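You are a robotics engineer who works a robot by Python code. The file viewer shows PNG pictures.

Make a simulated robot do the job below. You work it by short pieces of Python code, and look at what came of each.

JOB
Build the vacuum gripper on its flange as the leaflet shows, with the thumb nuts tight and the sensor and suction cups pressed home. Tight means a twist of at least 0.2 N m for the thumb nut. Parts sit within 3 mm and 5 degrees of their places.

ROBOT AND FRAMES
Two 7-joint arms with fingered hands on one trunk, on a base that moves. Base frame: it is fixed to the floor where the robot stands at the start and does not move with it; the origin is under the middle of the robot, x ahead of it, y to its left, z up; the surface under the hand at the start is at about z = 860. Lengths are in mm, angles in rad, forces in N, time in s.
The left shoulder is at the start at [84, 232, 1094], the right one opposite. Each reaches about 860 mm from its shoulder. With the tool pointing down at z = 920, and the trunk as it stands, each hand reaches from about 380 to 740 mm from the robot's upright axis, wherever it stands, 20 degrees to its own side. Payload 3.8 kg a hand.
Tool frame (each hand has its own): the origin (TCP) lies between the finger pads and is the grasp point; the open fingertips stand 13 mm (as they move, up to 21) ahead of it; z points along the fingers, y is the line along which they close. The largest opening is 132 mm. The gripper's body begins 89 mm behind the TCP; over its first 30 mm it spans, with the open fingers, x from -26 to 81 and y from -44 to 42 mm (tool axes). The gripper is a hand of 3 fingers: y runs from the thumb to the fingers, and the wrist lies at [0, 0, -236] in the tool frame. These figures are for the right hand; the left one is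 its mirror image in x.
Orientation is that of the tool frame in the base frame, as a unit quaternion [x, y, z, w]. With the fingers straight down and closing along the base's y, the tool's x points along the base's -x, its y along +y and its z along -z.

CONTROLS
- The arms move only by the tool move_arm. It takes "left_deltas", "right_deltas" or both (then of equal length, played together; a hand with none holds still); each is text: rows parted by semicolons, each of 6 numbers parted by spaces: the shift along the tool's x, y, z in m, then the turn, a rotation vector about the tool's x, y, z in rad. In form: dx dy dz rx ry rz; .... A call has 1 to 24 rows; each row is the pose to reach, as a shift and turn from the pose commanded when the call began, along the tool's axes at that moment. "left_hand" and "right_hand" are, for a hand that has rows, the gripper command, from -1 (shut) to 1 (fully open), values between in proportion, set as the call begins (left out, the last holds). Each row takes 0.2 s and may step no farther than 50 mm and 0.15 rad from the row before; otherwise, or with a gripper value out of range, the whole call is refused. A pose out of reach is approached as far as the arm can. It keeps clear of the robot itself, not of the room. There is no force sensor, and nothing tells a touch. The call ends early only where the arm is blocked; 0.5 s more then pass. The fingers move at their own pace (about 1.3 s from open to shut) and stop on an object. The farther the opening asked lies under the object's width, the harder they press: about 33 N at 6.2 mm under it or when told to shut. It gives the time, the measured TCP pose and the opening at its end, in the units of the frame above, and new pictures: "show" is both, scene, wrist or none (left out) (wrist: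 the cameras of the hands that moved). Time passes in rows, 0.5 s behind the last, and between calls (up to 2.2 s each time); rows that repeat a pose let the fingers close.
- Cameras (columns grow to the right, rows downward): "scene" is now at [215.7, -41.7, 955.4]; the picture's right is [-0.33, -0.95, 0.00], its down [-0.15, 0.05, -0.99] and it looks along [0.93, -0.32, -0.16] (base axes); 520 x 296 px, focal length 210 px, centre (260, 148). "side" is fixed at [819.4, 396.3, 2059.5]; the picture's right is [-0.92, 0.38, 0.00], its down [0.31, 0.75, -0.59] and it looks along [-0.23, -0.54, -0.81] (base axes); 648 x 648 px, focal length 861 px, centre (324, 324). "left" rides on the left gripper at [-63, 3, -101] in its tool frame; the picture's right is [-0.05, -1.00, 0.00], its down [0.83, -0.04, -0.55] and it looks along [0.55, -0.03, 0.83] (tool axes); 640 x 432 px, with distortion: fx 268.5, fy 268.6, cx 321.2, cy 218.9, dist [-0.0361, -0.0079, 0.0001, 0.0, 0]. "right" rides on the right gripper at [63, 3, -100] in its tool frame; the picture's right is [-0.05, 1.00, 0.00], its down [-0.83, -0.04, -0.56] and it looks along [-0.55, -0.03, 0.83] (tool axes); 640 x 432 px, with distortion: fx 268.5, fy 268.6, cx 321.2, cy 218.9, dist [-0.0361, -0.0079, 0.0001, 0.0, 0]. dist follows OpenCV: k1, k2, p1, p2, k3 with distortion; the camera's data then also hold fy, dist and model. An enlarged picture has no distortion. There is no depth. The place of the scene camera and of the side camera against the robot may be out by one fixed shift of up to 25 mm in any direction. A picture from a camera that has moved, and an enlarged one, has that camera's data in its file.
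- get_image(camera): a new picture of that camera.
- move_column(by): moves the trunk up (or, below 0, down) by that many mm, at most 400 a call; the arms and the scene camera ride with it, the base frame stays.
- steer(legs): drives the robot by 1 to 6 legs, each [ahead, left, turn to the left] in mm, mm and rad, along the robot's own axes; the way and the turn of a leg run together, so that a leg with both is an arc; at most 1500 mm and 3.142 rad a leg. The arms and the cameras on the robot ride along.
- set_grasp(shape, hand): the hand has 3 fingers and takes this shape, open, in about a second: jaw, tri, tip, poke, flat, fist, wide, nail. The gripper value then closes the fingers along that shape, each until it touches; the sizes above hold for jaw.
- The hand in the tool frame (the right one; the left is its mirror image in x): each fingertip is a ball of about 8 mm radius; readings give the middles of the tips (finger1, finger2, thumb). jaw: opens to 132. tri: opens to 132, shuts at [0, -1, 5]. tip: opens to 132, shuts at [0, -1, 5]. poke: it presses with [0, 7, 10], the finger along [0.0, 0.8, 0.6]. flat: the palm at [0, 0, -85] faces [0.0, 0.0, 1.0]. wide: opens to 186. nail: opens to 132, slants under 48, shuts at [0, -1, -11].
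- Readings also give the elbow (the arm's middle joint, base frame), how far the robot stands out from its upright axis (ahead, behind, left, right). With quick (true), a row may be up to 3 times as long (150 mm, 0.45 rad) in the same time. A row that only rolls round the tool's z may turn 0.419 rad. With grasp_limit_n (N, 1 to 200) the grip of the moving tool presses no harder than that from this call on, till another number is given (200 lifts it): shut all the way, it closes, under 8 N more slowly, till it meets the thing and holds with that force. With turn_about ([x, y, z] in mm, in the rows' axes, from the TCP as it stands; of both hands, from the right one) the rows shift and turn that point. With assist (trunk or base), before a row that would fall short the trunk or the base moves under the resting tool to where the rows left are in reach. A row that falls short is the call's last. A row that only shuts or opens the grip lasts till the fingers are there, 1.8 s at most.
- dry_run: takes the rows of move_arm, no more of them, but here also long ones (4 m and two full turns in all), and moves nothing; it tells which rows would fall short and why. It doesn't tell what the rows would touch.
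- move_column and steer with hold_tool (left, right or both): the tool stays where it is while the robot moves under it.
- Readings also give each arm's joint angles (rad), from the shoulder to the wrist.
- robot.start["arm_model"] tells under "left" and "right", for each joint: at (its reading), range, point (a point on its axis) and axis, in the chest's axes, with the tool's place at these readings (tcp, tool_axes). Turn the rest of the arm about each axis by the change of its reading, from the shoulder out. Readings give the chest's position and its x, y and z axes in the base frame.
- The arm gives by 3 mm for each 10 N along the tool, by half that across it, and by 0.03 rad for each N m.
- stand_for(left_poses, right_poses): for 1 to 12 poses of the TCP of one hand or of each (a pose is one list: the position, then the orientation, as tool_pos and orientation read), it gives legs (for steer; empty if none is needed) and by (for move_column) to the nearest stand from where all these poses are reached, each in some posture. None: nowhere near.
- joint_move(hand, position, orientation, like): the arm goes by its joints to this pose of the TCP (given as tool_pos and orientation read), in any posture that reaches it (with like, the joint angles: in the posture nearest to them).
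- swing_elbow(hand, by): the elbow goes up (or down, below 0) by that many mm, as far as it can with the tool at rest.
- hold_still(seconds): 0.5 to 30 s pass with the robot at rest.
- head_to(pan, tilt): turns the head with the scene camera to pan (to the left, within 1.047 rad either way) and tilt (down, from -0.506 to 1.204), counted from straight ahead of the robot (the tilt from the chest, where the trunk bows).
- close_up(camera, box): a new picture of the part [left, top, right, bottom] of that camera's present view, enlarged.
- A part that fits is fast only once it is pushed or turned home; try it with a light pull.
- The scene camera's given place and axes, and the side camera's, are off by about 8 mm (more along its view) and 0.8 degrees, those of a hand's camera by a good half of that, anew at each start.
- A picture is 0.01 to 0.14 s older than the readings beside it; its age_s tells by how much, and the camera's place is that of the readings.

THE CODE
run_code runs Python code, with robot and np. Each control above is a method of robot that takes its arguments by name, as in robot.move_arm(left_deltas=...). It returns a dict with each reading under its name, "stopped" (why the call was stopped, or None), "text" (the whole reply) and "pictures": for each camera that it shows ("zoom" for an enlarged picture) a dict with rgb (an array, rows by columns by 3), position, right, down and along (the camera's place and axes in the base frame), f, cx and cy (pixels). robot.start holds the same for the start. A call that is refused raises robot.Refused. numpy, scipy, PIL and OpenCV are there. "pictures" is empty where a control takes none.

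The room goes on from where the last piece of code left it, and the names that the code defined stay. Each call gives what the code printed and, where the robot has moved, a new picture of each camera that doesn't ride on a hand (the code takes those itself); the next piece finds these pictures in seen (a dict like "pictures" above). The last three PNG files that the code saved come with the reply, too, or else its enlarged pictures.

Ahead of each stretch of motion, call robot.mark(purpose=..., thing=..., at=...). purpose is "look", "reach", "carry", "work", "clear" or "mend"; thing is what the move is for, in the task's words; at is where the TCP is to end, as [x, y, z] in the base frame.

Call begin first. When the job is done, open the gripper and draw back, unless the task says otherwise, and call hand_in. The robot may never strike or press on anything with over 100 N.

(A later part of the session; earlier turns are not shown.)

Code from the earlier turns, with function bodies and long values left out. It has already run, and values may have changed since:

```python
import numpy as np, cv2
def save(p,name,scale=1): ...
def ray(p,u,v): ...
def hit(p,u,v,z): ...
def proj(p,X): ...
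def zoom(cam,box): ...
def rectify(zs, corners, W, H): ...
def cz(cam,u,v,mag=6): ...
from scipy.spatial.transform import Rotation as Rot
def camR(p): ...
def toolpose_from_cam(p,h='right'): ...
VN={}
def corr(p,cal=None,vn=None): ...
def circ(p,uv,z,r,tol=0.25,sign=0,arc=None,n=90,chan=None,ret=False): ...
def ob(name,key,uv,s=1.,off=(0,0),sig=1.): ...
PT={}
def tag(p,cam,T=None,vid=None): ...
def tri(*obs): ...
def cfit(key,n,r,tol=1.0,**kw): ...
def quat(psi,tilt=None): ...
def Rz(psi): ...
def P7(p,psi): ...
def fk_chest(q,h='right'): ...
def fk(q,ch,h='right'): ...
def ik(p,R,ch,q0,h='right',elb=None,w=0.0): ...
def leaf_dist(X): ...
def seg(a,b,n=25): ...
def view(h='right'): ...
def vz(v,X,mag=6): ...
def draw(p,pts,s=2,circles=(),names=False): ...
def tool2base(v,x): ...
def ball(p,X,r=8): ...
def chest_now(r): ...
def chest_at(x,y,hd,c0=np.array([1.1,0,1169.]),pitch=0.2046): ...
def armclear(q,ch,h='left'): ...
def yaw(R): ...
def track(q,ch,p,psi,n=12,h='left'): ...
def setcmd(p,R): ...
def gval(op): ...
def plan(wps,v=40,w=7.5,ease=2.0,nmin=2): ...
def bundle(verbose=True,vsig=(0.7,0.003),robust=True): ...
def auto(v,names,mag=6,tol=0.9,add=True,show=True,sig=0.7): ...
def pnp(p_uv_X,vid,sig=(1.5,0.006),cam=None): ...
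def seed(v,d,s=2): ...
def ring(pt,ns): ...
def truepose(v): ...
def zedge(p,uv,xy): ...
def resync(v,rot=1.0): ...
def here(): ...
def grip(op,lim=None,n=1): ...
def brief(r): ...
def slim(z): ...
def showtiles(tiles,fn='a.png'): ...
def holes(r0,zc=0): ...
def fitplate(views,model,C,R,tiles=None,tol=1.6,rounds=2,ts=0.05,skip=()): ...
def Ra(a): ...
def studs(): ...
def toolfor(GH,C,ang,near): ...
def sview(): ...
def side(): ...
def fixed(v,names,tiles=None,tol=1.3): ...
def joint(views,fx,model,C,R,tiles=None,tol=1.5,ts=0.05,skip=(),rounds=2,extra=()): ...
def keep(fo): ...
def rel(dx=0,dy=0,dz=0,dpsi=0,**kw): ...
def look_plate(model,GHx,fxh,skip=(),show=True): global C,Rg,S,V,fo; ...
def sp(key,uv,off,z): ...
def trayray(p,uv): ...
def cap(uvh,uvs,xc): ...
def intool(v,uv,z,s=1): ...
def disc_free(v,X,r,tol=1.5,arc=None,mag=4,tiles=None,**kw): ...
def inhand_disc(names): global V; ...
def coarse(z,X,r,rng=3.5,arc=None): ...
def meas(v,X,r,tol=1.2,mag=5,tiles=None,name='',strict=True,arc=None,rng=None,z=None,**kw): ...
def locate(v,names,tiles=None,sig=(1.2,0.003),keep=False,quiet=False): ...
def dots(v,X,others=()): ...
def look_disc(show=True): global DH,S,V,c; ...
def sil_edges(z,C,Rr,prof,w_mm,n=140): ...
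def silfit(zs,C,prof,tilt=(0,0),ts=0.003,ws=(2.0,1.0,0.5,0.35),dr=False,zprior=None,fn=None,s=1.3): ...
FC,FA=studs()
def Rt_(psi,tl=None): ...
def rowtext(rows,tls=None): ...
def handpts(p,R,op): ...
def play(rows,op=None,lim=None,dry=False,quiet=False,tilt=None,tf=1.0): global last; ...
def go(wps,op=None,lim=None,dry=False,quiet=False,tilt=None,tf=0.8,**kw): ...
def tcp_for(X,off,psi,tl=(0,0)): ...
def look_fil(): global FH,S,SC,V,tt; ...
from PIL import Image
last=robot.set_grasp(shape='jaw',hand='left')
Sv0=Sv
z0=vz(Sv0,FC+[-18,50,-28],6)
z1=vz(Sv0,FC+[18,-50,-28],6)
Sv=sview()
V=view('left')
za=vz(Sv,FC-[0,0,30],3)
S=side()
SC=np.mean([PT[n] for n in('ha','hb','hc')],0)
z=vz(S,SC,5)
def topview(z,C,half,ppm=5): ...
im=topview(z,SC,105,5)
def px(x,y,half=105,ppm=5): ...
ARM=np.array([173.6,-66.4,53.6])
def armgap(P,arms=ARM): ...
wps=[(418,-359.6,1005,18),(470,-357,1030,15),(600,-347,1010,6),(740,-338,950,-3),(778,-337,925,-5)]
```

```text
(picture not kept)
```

```python
robot.mark(purpose='reach',thing='spider',at=[780,-337,875])
wps=[(419,-359.6,1008,18),(470,-356,1028,15),(600,-347,1005,7),(745,-338,945,1),(779.5,-336,903,0)]
go(wps,op=108,tilt=(0,0))
V=view('left'); S=side()
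save(draw(V,['ha','hb','hc','p0','pa','pb','pc'],2,[(SC,45.5)]),'b.png')
MS=holes(4)[:3]
Rg=Rot.from_euler('z',np.radians(113.5)).as_matrix(); tl=[]
VN[V['vid']]=np.zeros(6)
ms=[(n,meas(V,PT[n],3.5,tiles=tl,name=n,rng=5)) for n in('ha','hb','hc')]; print([(n,m['C'],m['r']) for n,m in ms if m]); showtiles(tl)
```

```text
t 112.0 pos [778.4, -335.9, 905.9] cmd [ 779.5 -336.   903. ] psi 0.0/-0.0 lean [-4.  2.] open 108.0 tips [[-12.4, 61.4, 4.3], [11.8, 61.2, 5.7], [0.2, -63.3, 4.5]]
   q [ 1.54  0.86 -1.33  0.39 -1.46  1.49 -1.3 ] elbow [487.6, -290.1, 1164.8] leaf 218  
[('ha', array([ 763.93, -363.55,  871.58]), np.float64(3.566172505976876)), ('hb', array([ 818.04, -339.57,  871.58]), np.float64(3.5730599015636115)), ('hc', array([ 770.22, -304.66,  871.58]), np.float64(3.559677093683464))]
at 112 s; pictures: scene, side, b.png, a.png
```

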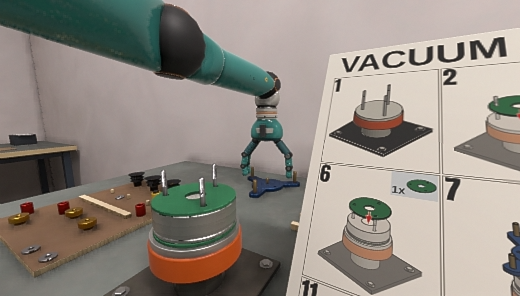

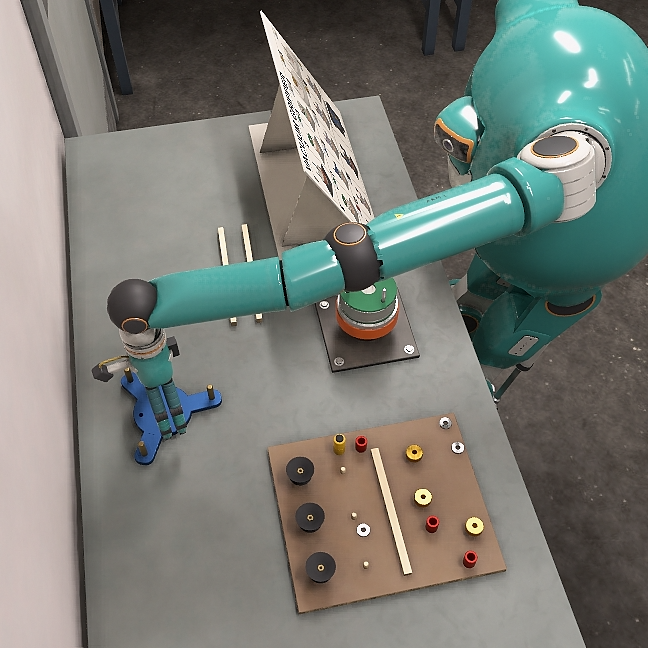

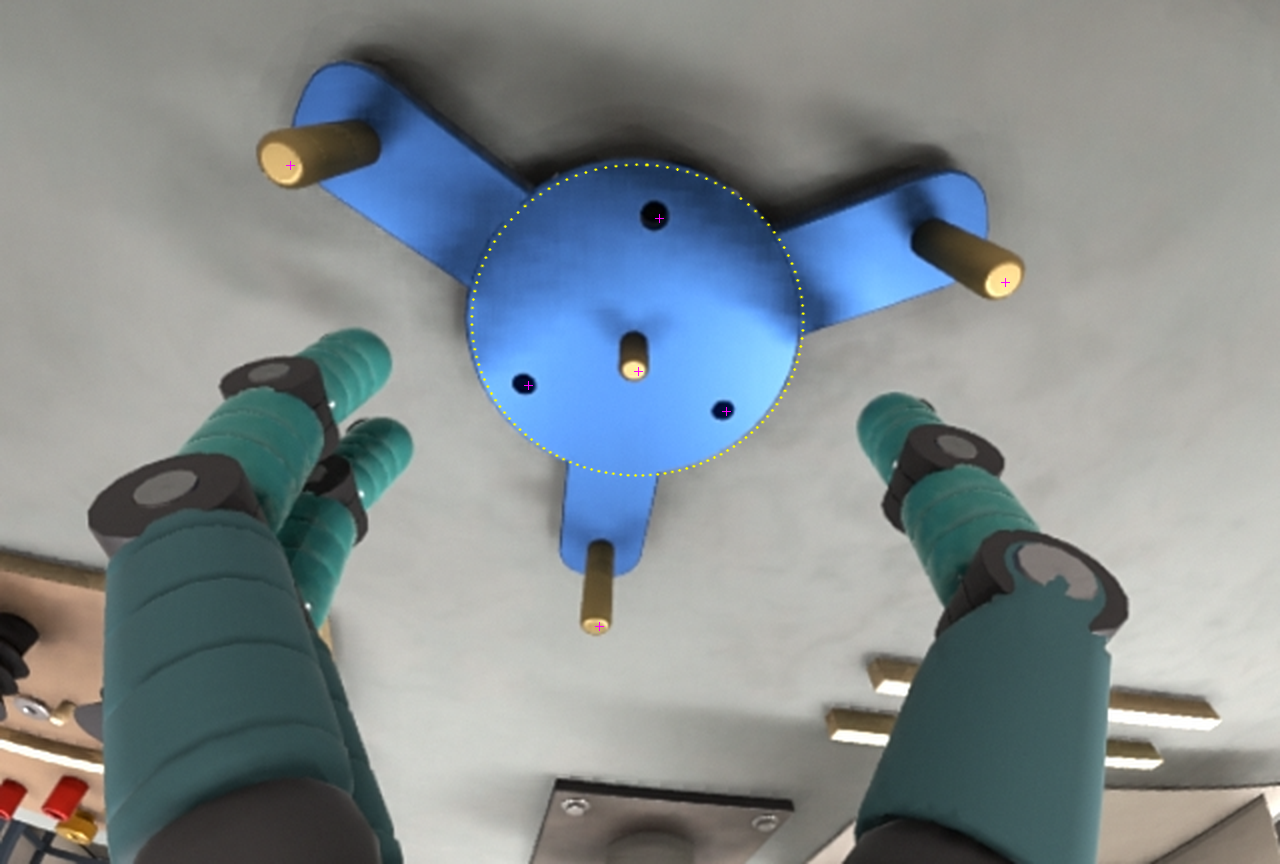

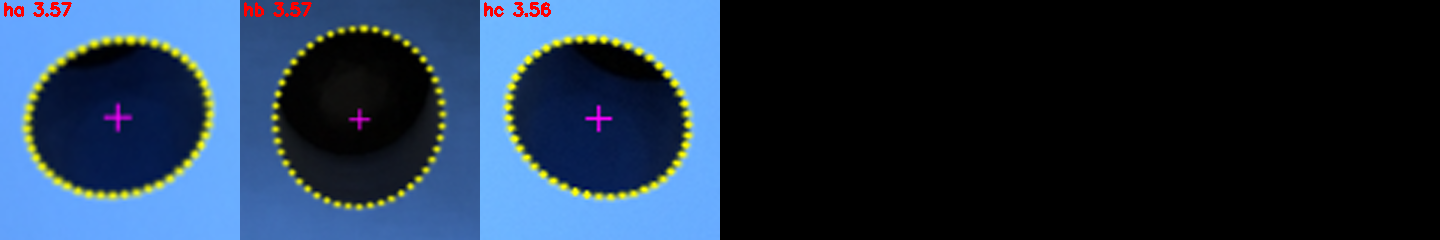

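```python
locate(V,['ha','hb','hc'])
ims=[]
for n in('ha','hb','hc'):
    z=vz(V,PT[n],6); im=draw(z,[],3,[(PT[n],3.55),(PT[n]-[0,0,8],3.55,(255,0,0)),(PT[n]-[0,0,10],3.55,(0,255,0))]); h_,w_=im.shape[:2]
    ims.append(np.clip(im[h_//2-220:h_//2+220,w_//2-220:w_//2+220].astype(float)*2.0,0,255).astype(np.uint8))
save(np.hstack(ims),'a.png')
```

```text
located ['ha', 'hb', 'hc'] corr [-0.52 -1.14 -0.64] [-0.07 -0.   -0.81] rms 0.11 pos [ 779.67 -337.84  904.7 ] psi -0.06 lean [-3.95 -2.26] cmd [ 779.5 -336.   903.    -0. ]
at 112 s; pictures: a.png
```

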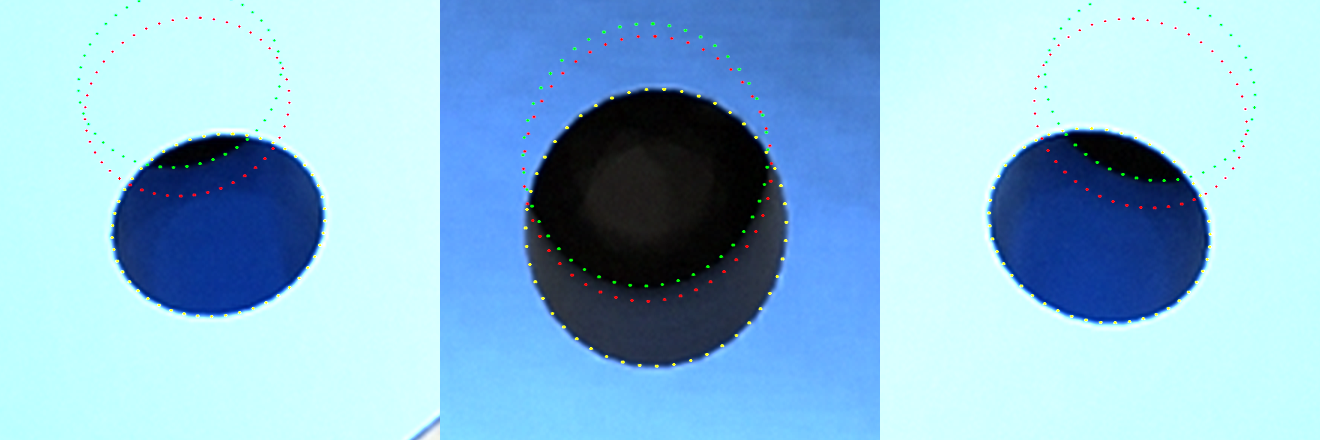

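```python
go([(779.6,-335.4,872.8,0)],v=14)
grip(0,lim=22,n=2)
V=view('left'); S=side(); VN[V['vid']]=np.array([-0.3,-0.7,-0.4,0,0,0])
save(V,'a.png',1.5)
Rg=Rot.from_euler('z',np.radians(113.5)).as_matrix()
C,Rg=fitplate([V],MS,SC,Rg,ts=0.03); p,R=truepose(V); GH=(R.T@(C-p),R.T@Rg); print(GH,p)
Sv=sview(); save(vz(Sv,SC+[0,0,15],5),'b.png',2)
```

```text
t 113.6 pos [778.2, -337.8, 874.2] cmd [ 779.6 -335.4  872.8] psi 0.1/0.0 lean [-2.  2.] open 108.0 tips [[-12.4, 61.4, 4.3], [12.5, 62.5, 5.0], [0.2, -63.3, 4.5]]
   q [ 1.52  0.74 -1.35  0.17 -1.44  1.45 -1.42] elbow [483.4, -321.0, 1143.6] leaf 183  
t 114.5 pos [778.2, -337.5, 874.1] cmd [ 779.6 -335.4  872.8] psi 0.1/0.0 lean [-2.  6.] open 95.7 tips [[-12.5, 53.8, 5.2], [12.1, 53.7, 5.4], [0.3, -60.4, 3.4]]
   q [ 1.52  0.74 -1.35  0.17 -1.44  1.45 -1.42] elbow [480.4, -321.6, 1143.8] leaf 182  
plate [ 782.14 -337.88  871.17] angle 113.87 tilt [0.71 0.  ] n 3 rms px 0.00
(array([-4.17,  0.58,  1.13]), array([[ 0.4 ,  0.91,  0.  ],
       [ 0.91, -0.4 ,  0.  ],
       [ 0.  ,  0.  , -1.  ]])) [ 777.97 -338.46  872.32]
at 114 s; pictures: scene, side, a.png, b.png
```

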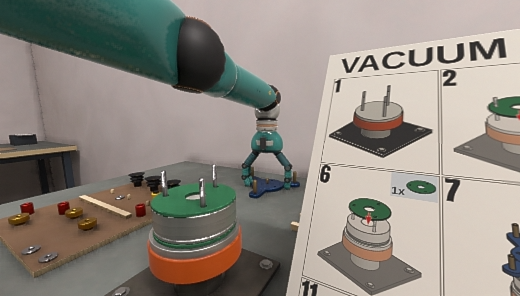

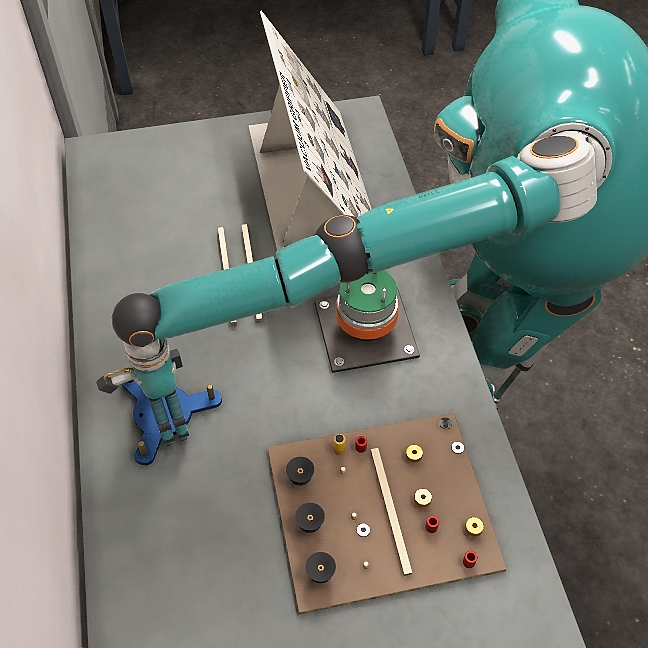

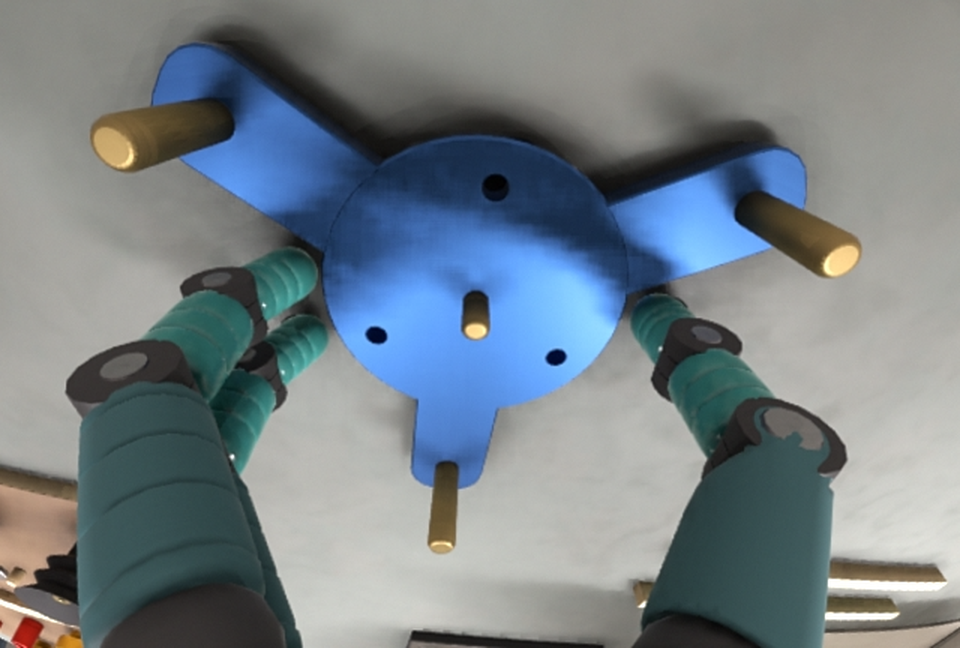

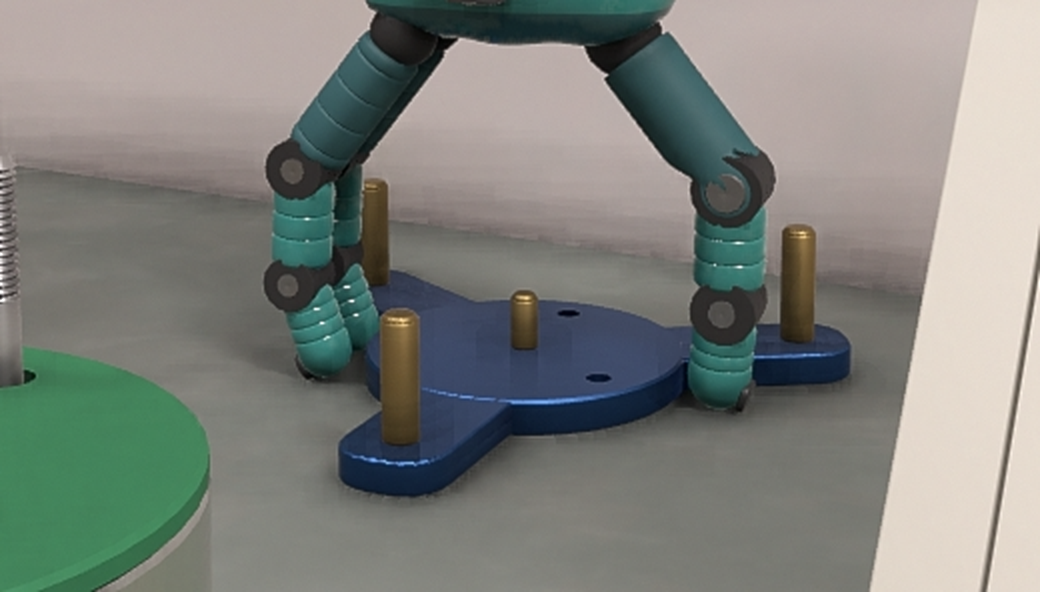

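```python
r=robot.get_image(camera='left'); print(r['text'][:600])
V=view('left'); save(V,'a.png',1.5)
```

```text
taken
at 114 s; pictures: a.png
```

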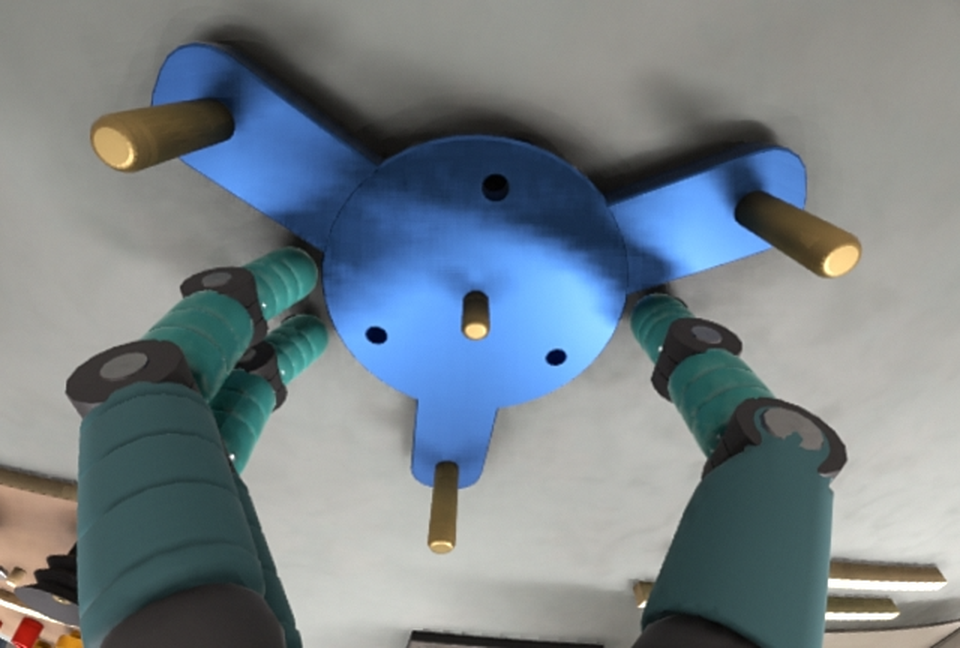

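```python
h=here()+[0,0,1.6,0]
play([h]*4,op=0,lim=22)
V=view('left'); VN[V['vid']]=np.array([-0.3,-0.7,-0.4,0,0,0])
save(V,'a.png',1.5)
C,Rg=fitplate([V],MS,SC,Rg,ts=0.03); p,R=truepose(V); GH=(R.T@(C-p),R.T@Rg); print(GH,p)
Sv=sview(); save(vz(Sv,SC+[0,0,15],5),'b.png',2)
```

```text
t 115.8 pos [778.5, -338.3, 874.2] cmd [ 779.6 -335.4  874.4] psi 0.1/0.0 lean [-2.  4.] open 81.7 tips [[-11.7, 48.8, 5.5], [12.2, 46.5, 5.3], [-0.3, -52.5, 4.2]]
   q [ 1.52  0.74 -1.35  0.18 -1.44  1.45 -1.41] elbow [482.2, -322.0, 1145.3] leaf 182  
plate [ 783.94 -337.47  871.96] angle 114.24 tilt [2.74 1.04] n 3 rms px 0.01
(array([-4.29, -0.51,  2.06]), array([[ 0.41,  0.91, -0.  ],
       [ 0.91, -0.41,  0.  ],
       [ 0.  , -0.  , -1.  ]])) [ 779.65 -336.96  874.03]
at 116 s; pictures: scene, side, a.png, b.png
```

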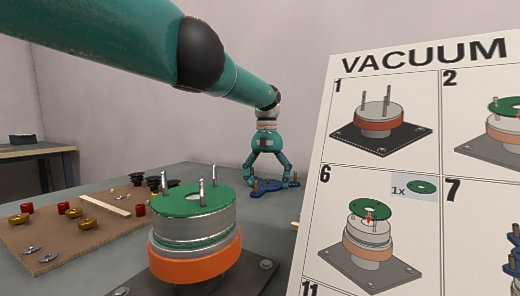

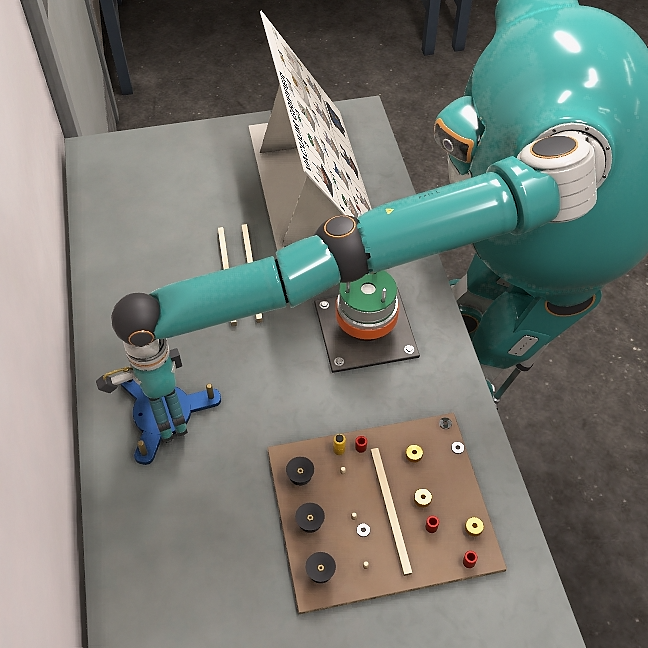

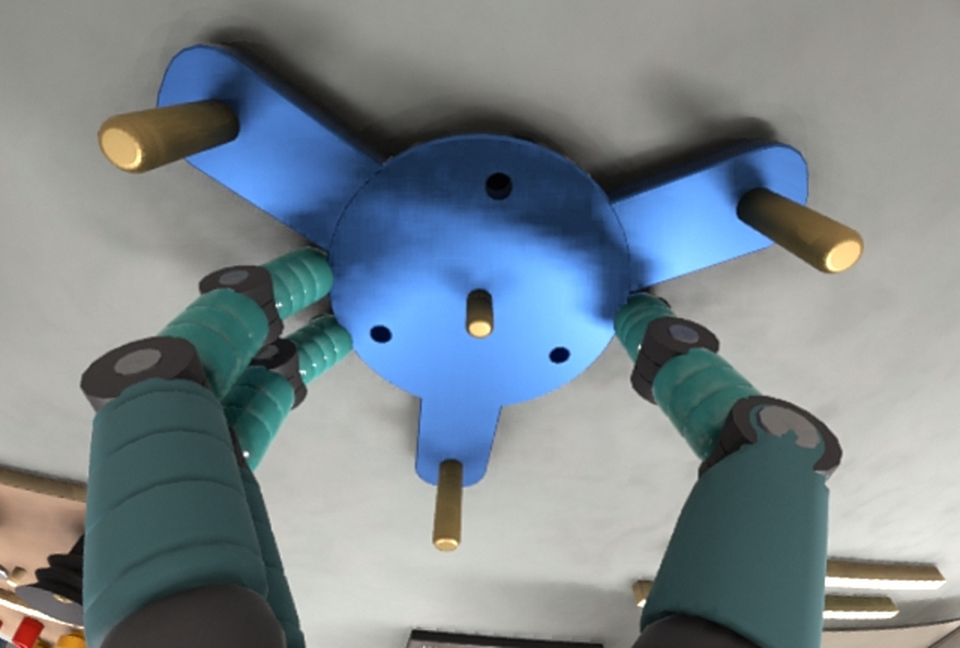

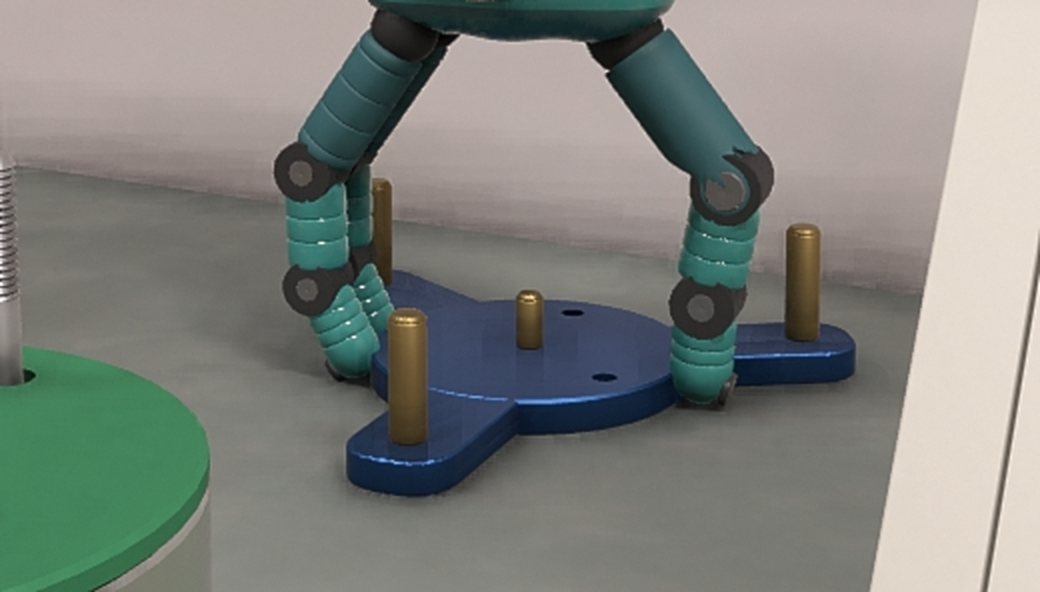

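```python
robot.mark(purpose='carry',thing='spider',at=[414,-362,988])
go([(779.4,-335.4,882,0),(776,-335.6,896,0)],v=7)
V=view('left'); p,R=truepose(V)
save(V,'a.png',1.5)
C,Rg=fitplate([V],MS,p+R@GH[0],R@GH[1],ts=0.1,tol=1.7); GH=(R.T@(C-p),R.T@Rg); print(GH,p)
Sv=sview(); save(vz(Sv,C+[0,0,5],5),'b.png',2)
```

```text
t 117.4 pos [775.0, -339.4, 895.4] cmd [ 776.  -335.6  896. ] psi -0.0/0.0 lean [-2. -2.] open 80.5 tips [[-12.6, 48.5, 6.0], [12.6, 46.6, 4.2], [-0.3, -52.5, 4.2]]
   q [ 1.52  0.88 -1.31  0.46 -1.47  1.47 -1.26] elbow [482.2, -279.6, 1158.7] leaf 225  
plate [ 780.09 -339.78  891.66] angle 114.50 tilt [22.33 -1.72] n 3 rms px 0.00
(array([-4.52, -1.05,  2.57]), array([[ 0.41,  0.91, -0.02],
       [ 0.91, -0.41, -0.  ],
       [-0.01, -0.02, -1.  ]])) [ 775.57 -338.72  894.23]
at 117 s; pictures: scene, side, a.png, b.png
```

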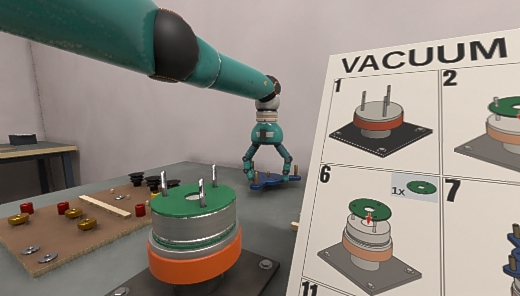

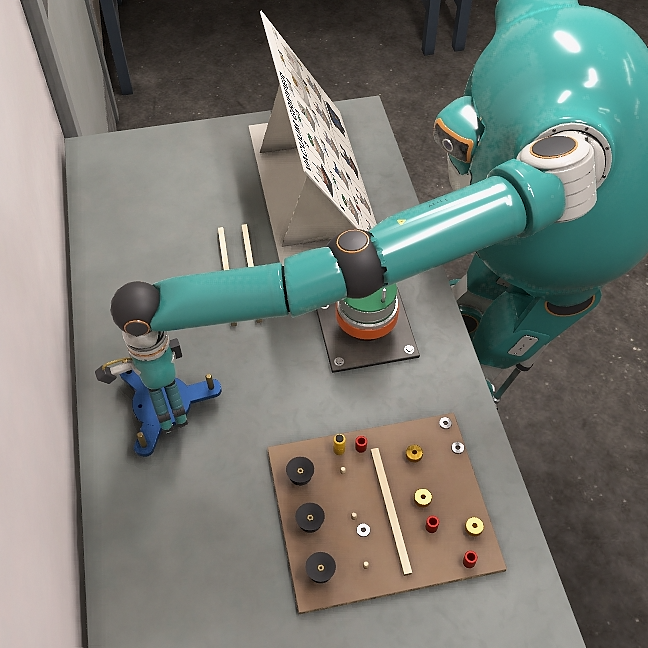

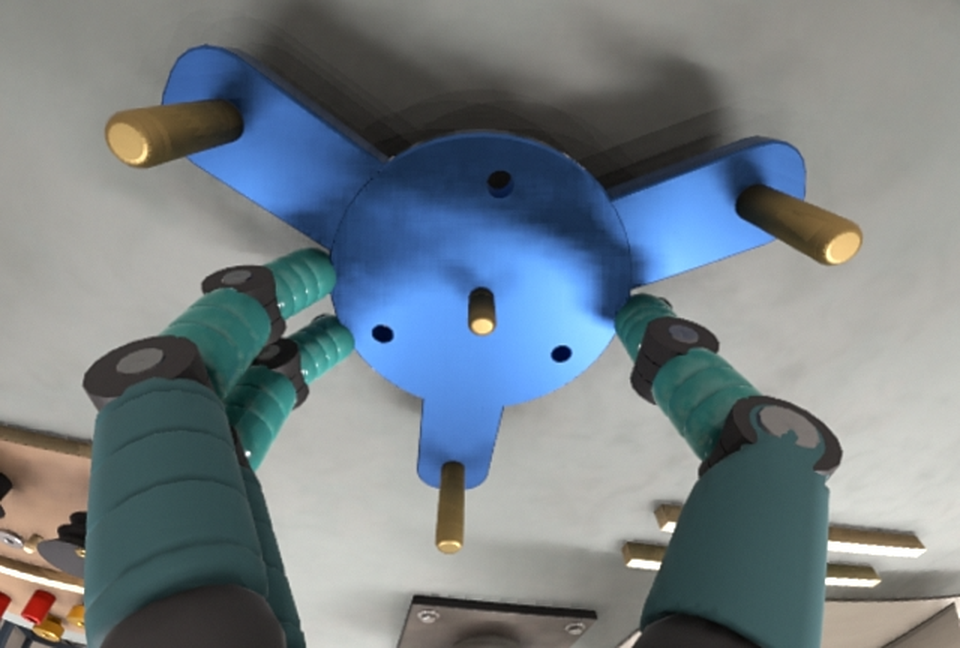

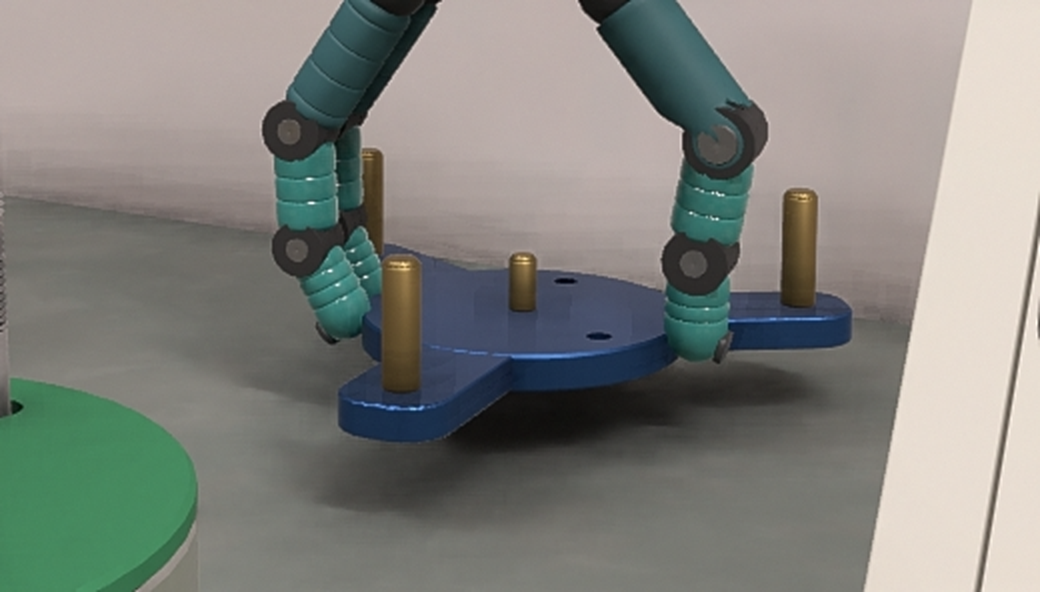

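```python
V=view('left'); p,R=truepose(V)
C,Rg=fitplate([V],MS,p+R@GH[0],R@GH[1],ts=0.1,tol=1.7); G2=(R.T@(C-p),R.T@Rg); print(G2[0]-GH[0],(G2[1]@GH[1].T-np.eye(3))*1000)
def tool_for_plate(GH,C,ang,near):
    """row and tilt that put the held plate level, its top centre at C and its holes at ang"""
    t=toolfor(GH,C,ang,near); n=Rz(t[3])@GH[1][:,2]; tl=(n[1],-n[0])
    return tcp_for(C,GH[0],t[3],tl),tl
tg,tl_=tool_for_plate(G2,FC+[0,0,10+11],FA,-5); print(tg,tl_)
if np.abs(G2[0]-GH[0]).max()<0.3:
    GH=G2; t=tg+[0.2,2.5,0,0]
    wps=[(755,-337,935,0),(680,-343,1000,-1),(570,-351,1036,-3),(450,-358,1037,-5),tuple(t)]
    go(wps,tilt=tl_,v=32,ease=2.5)
    d,da=look_plate(MS,GH,['e1','e2','e3','w1','w2'])
    save(draw(V,['At','Bt','Ct'],2,[(C,46)]),'b.png')
```

```text
plate [ 780.09 -339.78  891.66] angle 114.50 tilt [22.44 -1.69] n 3 rms px 0.00
[-0. -0.  0.] [[-0.    0.    0.11]
 [-0.   -0.   -0.03]
 [-0.11  0.03 -0.  ]]
[ 413.69 -360.64 1028.02   -5.23] (np.float64(-0.005376951177515699), np.float64(-0.01970719080915411))
t 120.8 pos [414.6, -359.9, 1030.7] cmd [ 413.9 -358.1 1028. ] psi -5.2/-5.2 lean [16. -5.] open 80.1 tips [[-12.6, 48.5, 6.0], [12.6, 46.6, 4.2], [-0.3, -52.5, 4.2]]
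   q [ 1.59  1.73 -1.11  2.44 -1.24  1.51 -0.15] elbow [365.8, -61.7, 1273.2] leaf 209  
plate [ 419.22 -361.06 1026.17] sd [0.2  0.29 0.36] angle 109.51 tilt [13.88 -7.06] n 4 ['e1', 'e2', 'e3', 'w1', 'w2'] rms 0.29 max 0.6
  tool [ 414.33 -359.24 1029.01] psi -5.29 lean [15.61 -6.2 ] corr [ 0.86 -0.62 -0.23] [-2.66 -1.93  0.66] cmd [ 413.89 -358.14 1028.02   -5.23]
off [ 1.07  1.06 21.62] dang 0.27 in hand [-4.99 -1.35  2.93]
at 121 s; pictures: scene, side, a.png, b.png
```

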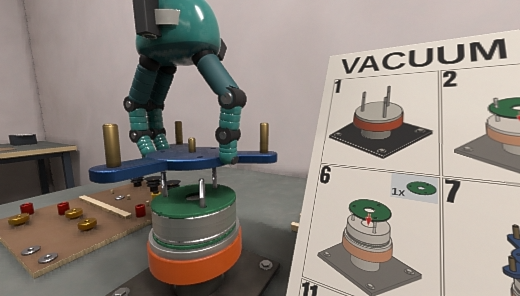

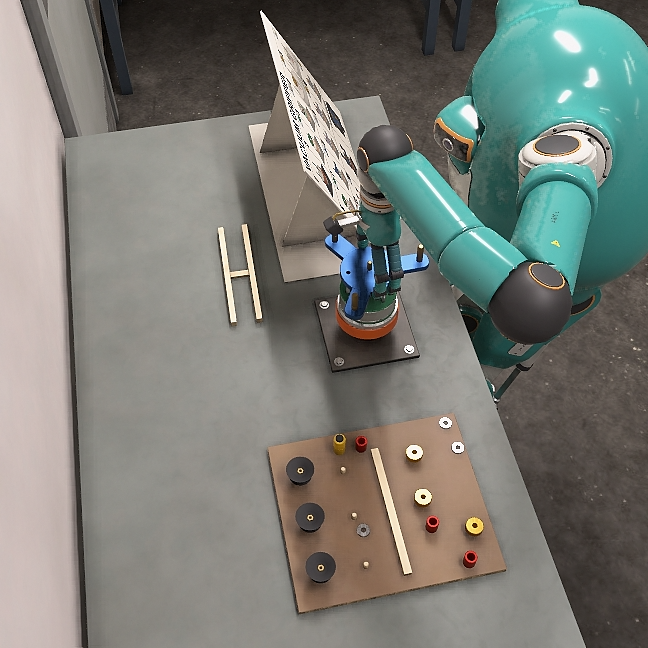

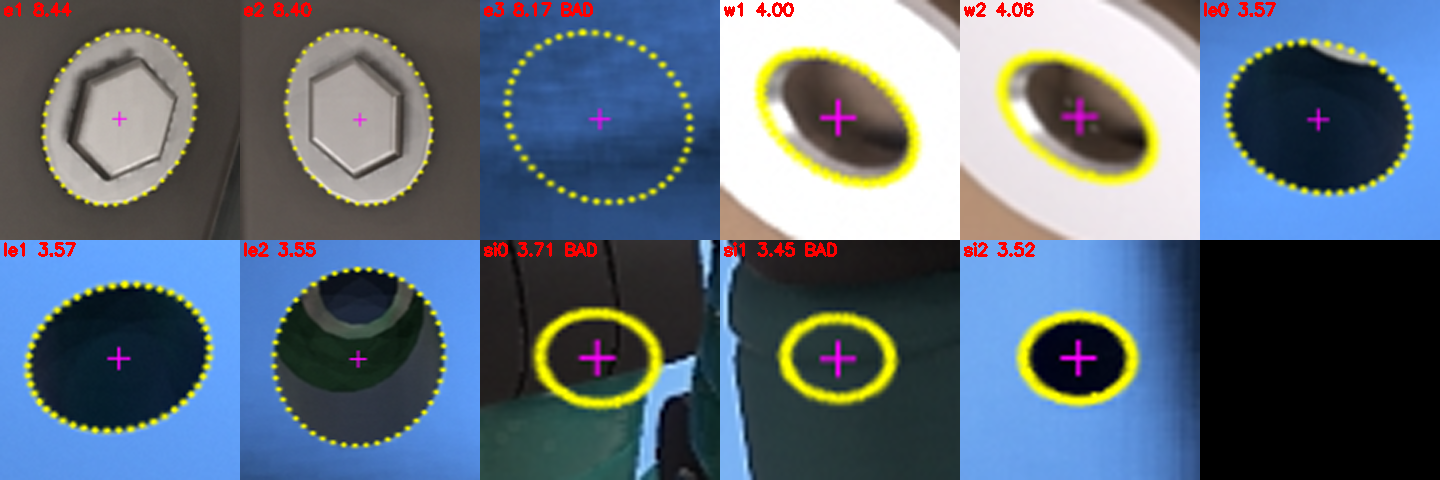

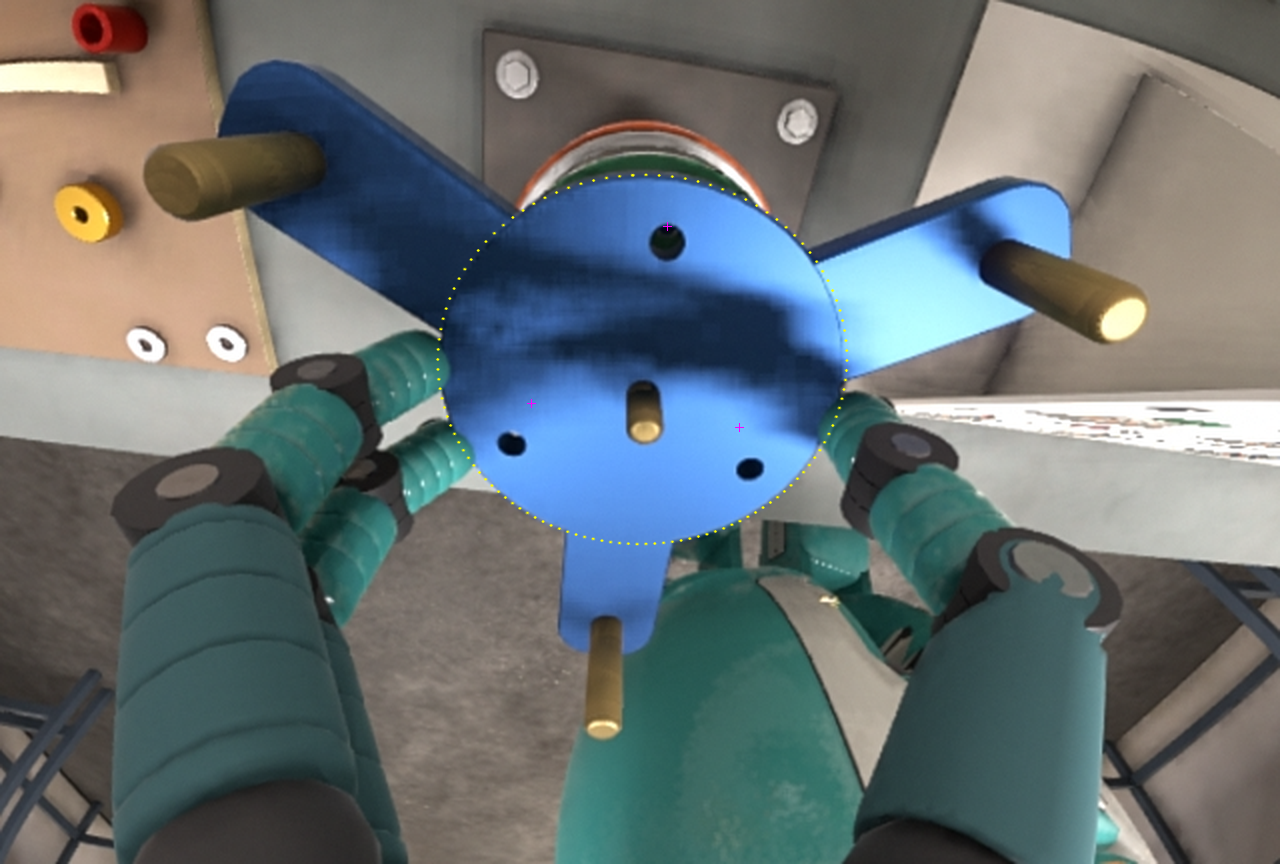

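```python
p,R=truepose(V); GH=(R.T@(C-p),R.T@Rg)
rel(-1.0,-1.0,-9.6,-0.25,tilt=(-0.010,-0.029),v=6)
d,da=look_plate(MS,GH,['e1','e2','w1','w2','n1','sl1'])
z=vz(V,PT['Bt'],6); save(draw(z,['Bt'],2,[(PT['Bt'],2.05),(C+Rg@MS[2][0]-[0,0,10],3.55,(0,255,0))]),'b.png')
```

```text
t 122.1 pos [414.1, -355.4, 1023.0] cmd [ 412.9 -359.1 1018.4] psi -4.9/-5.5 lean [28. -7.] open 50.6 tips [[-12.1, 40.4, 6.4], [11.8, 36.5, 4.8], [0.4, -22.9, 1.0]]
   q [ 1.59  1.75 -1.13  2.46 -1.26  1.49 -0.14] elbow [359.4, -60.5, 1270.2] leaf 208  
plate [ 421.72 -354.27 1018.23] sd [5. 5. 5.] angle 110.86 tilt [0. 0.] n 0 ['e1', 'e2', 'w1', 'w2', 'n1', 'sl1'] rms 0.19 max 0.4
  tool [ 414.8  -354.99 1021.94] psi -5.03 lean [26.17 -9.09] corr [-0.17 -1.17 -0.39] [-1.65  1.18  0.37] cmd [ 412.89 -359.14 1018.42   -5.48]
off [ 3.58  7.85 13.69] dang 1.63 in hand [-6.73  1.35  3.88]
at 122 s; pictures: scene, side, a.png, b.png
```

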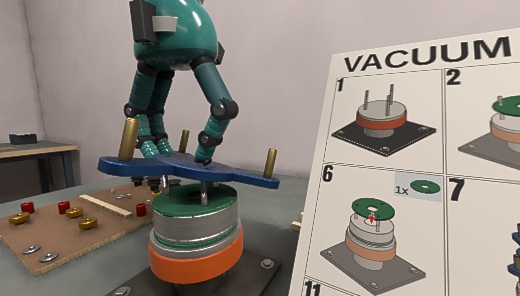

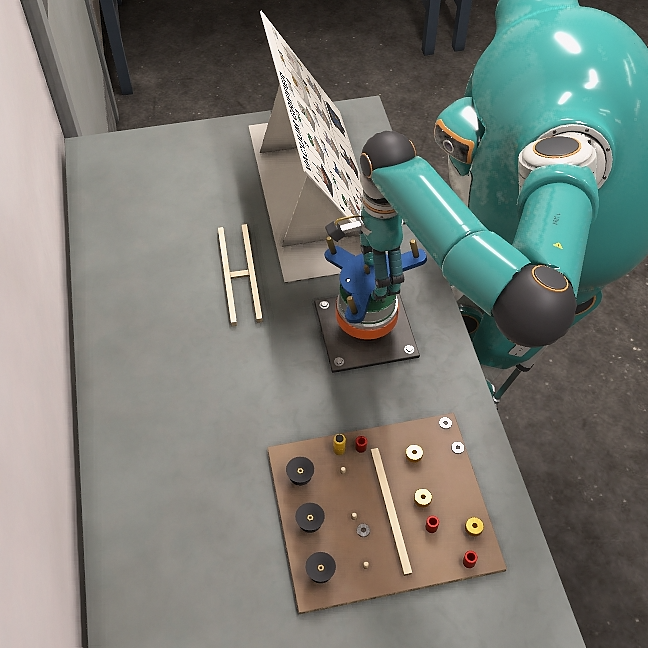

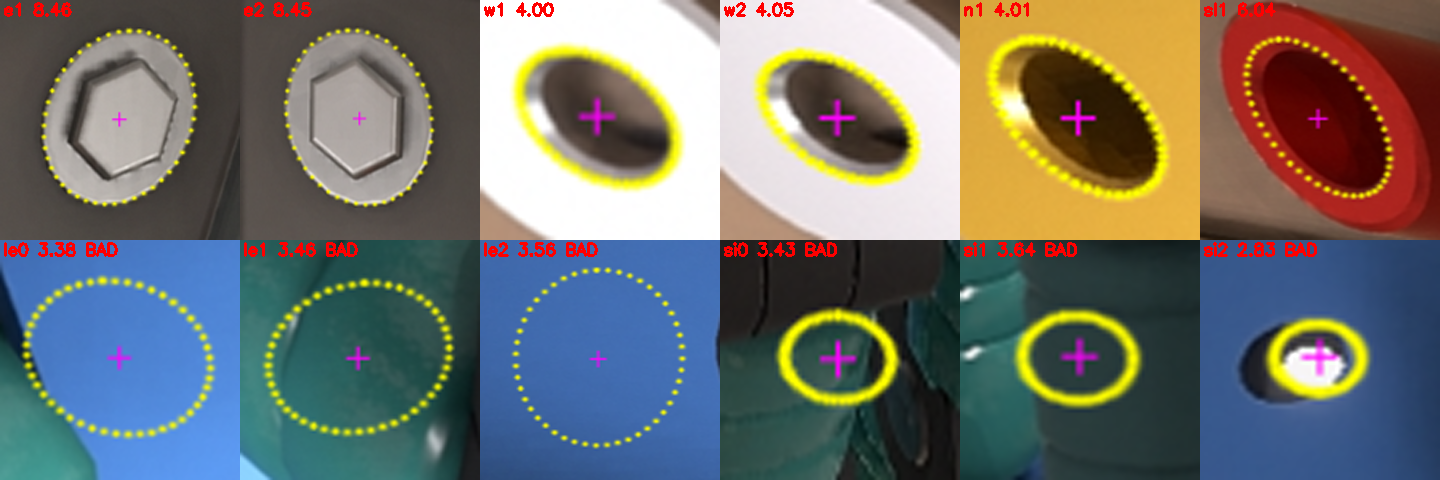

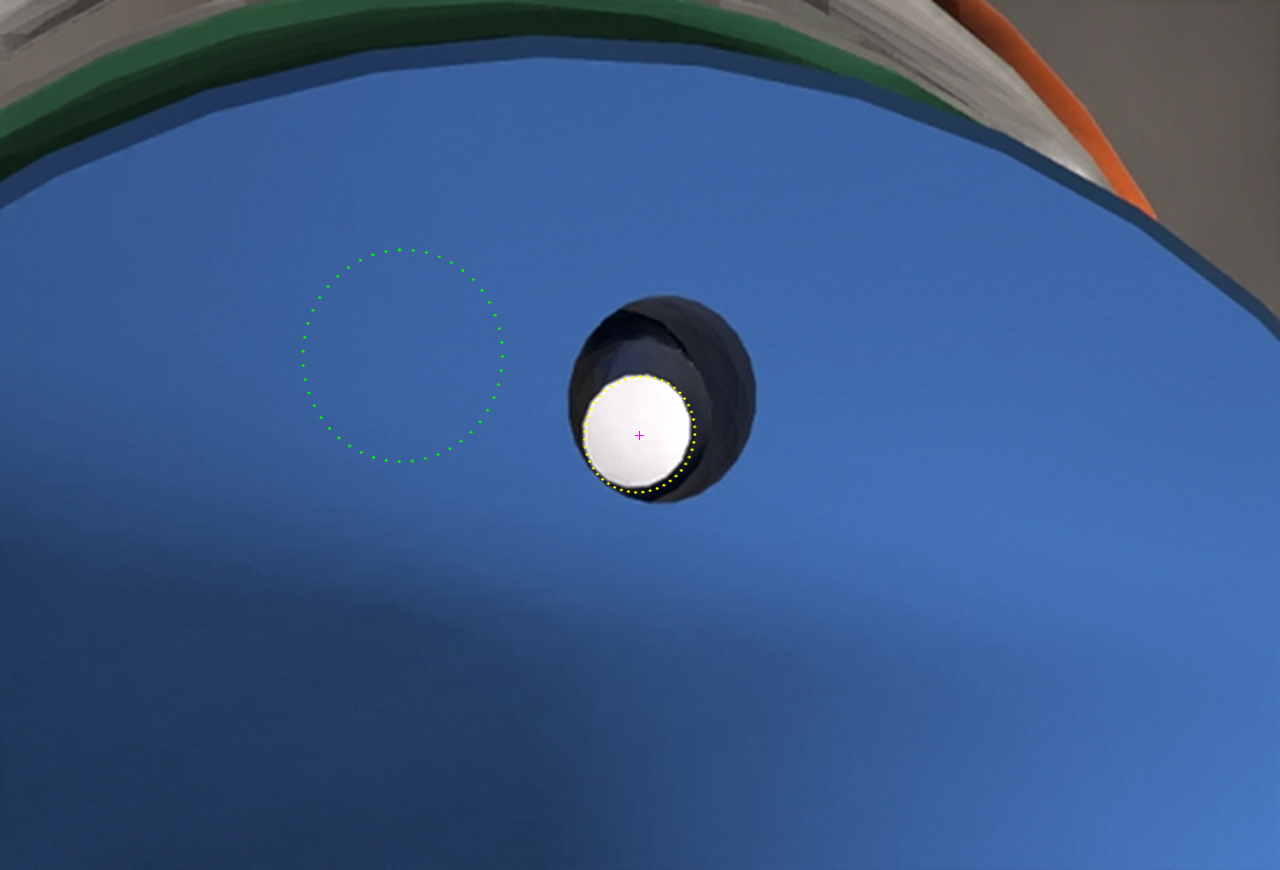

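```python
V=view('left'); S=side(); Sv=sview()
VN[V['vid']]=np.array([-0.17,-1.17,-0.39,-0.00165,0.00118,0.00037])
save(V,'a.png',2); save(vz(Sv,FC+[0,0,5],2.2),'b.png',3); save(vz(S,FC,6),'c.png',1.5)
```

```text
at 122 s; pictures: a.png, b.png, c.png
```

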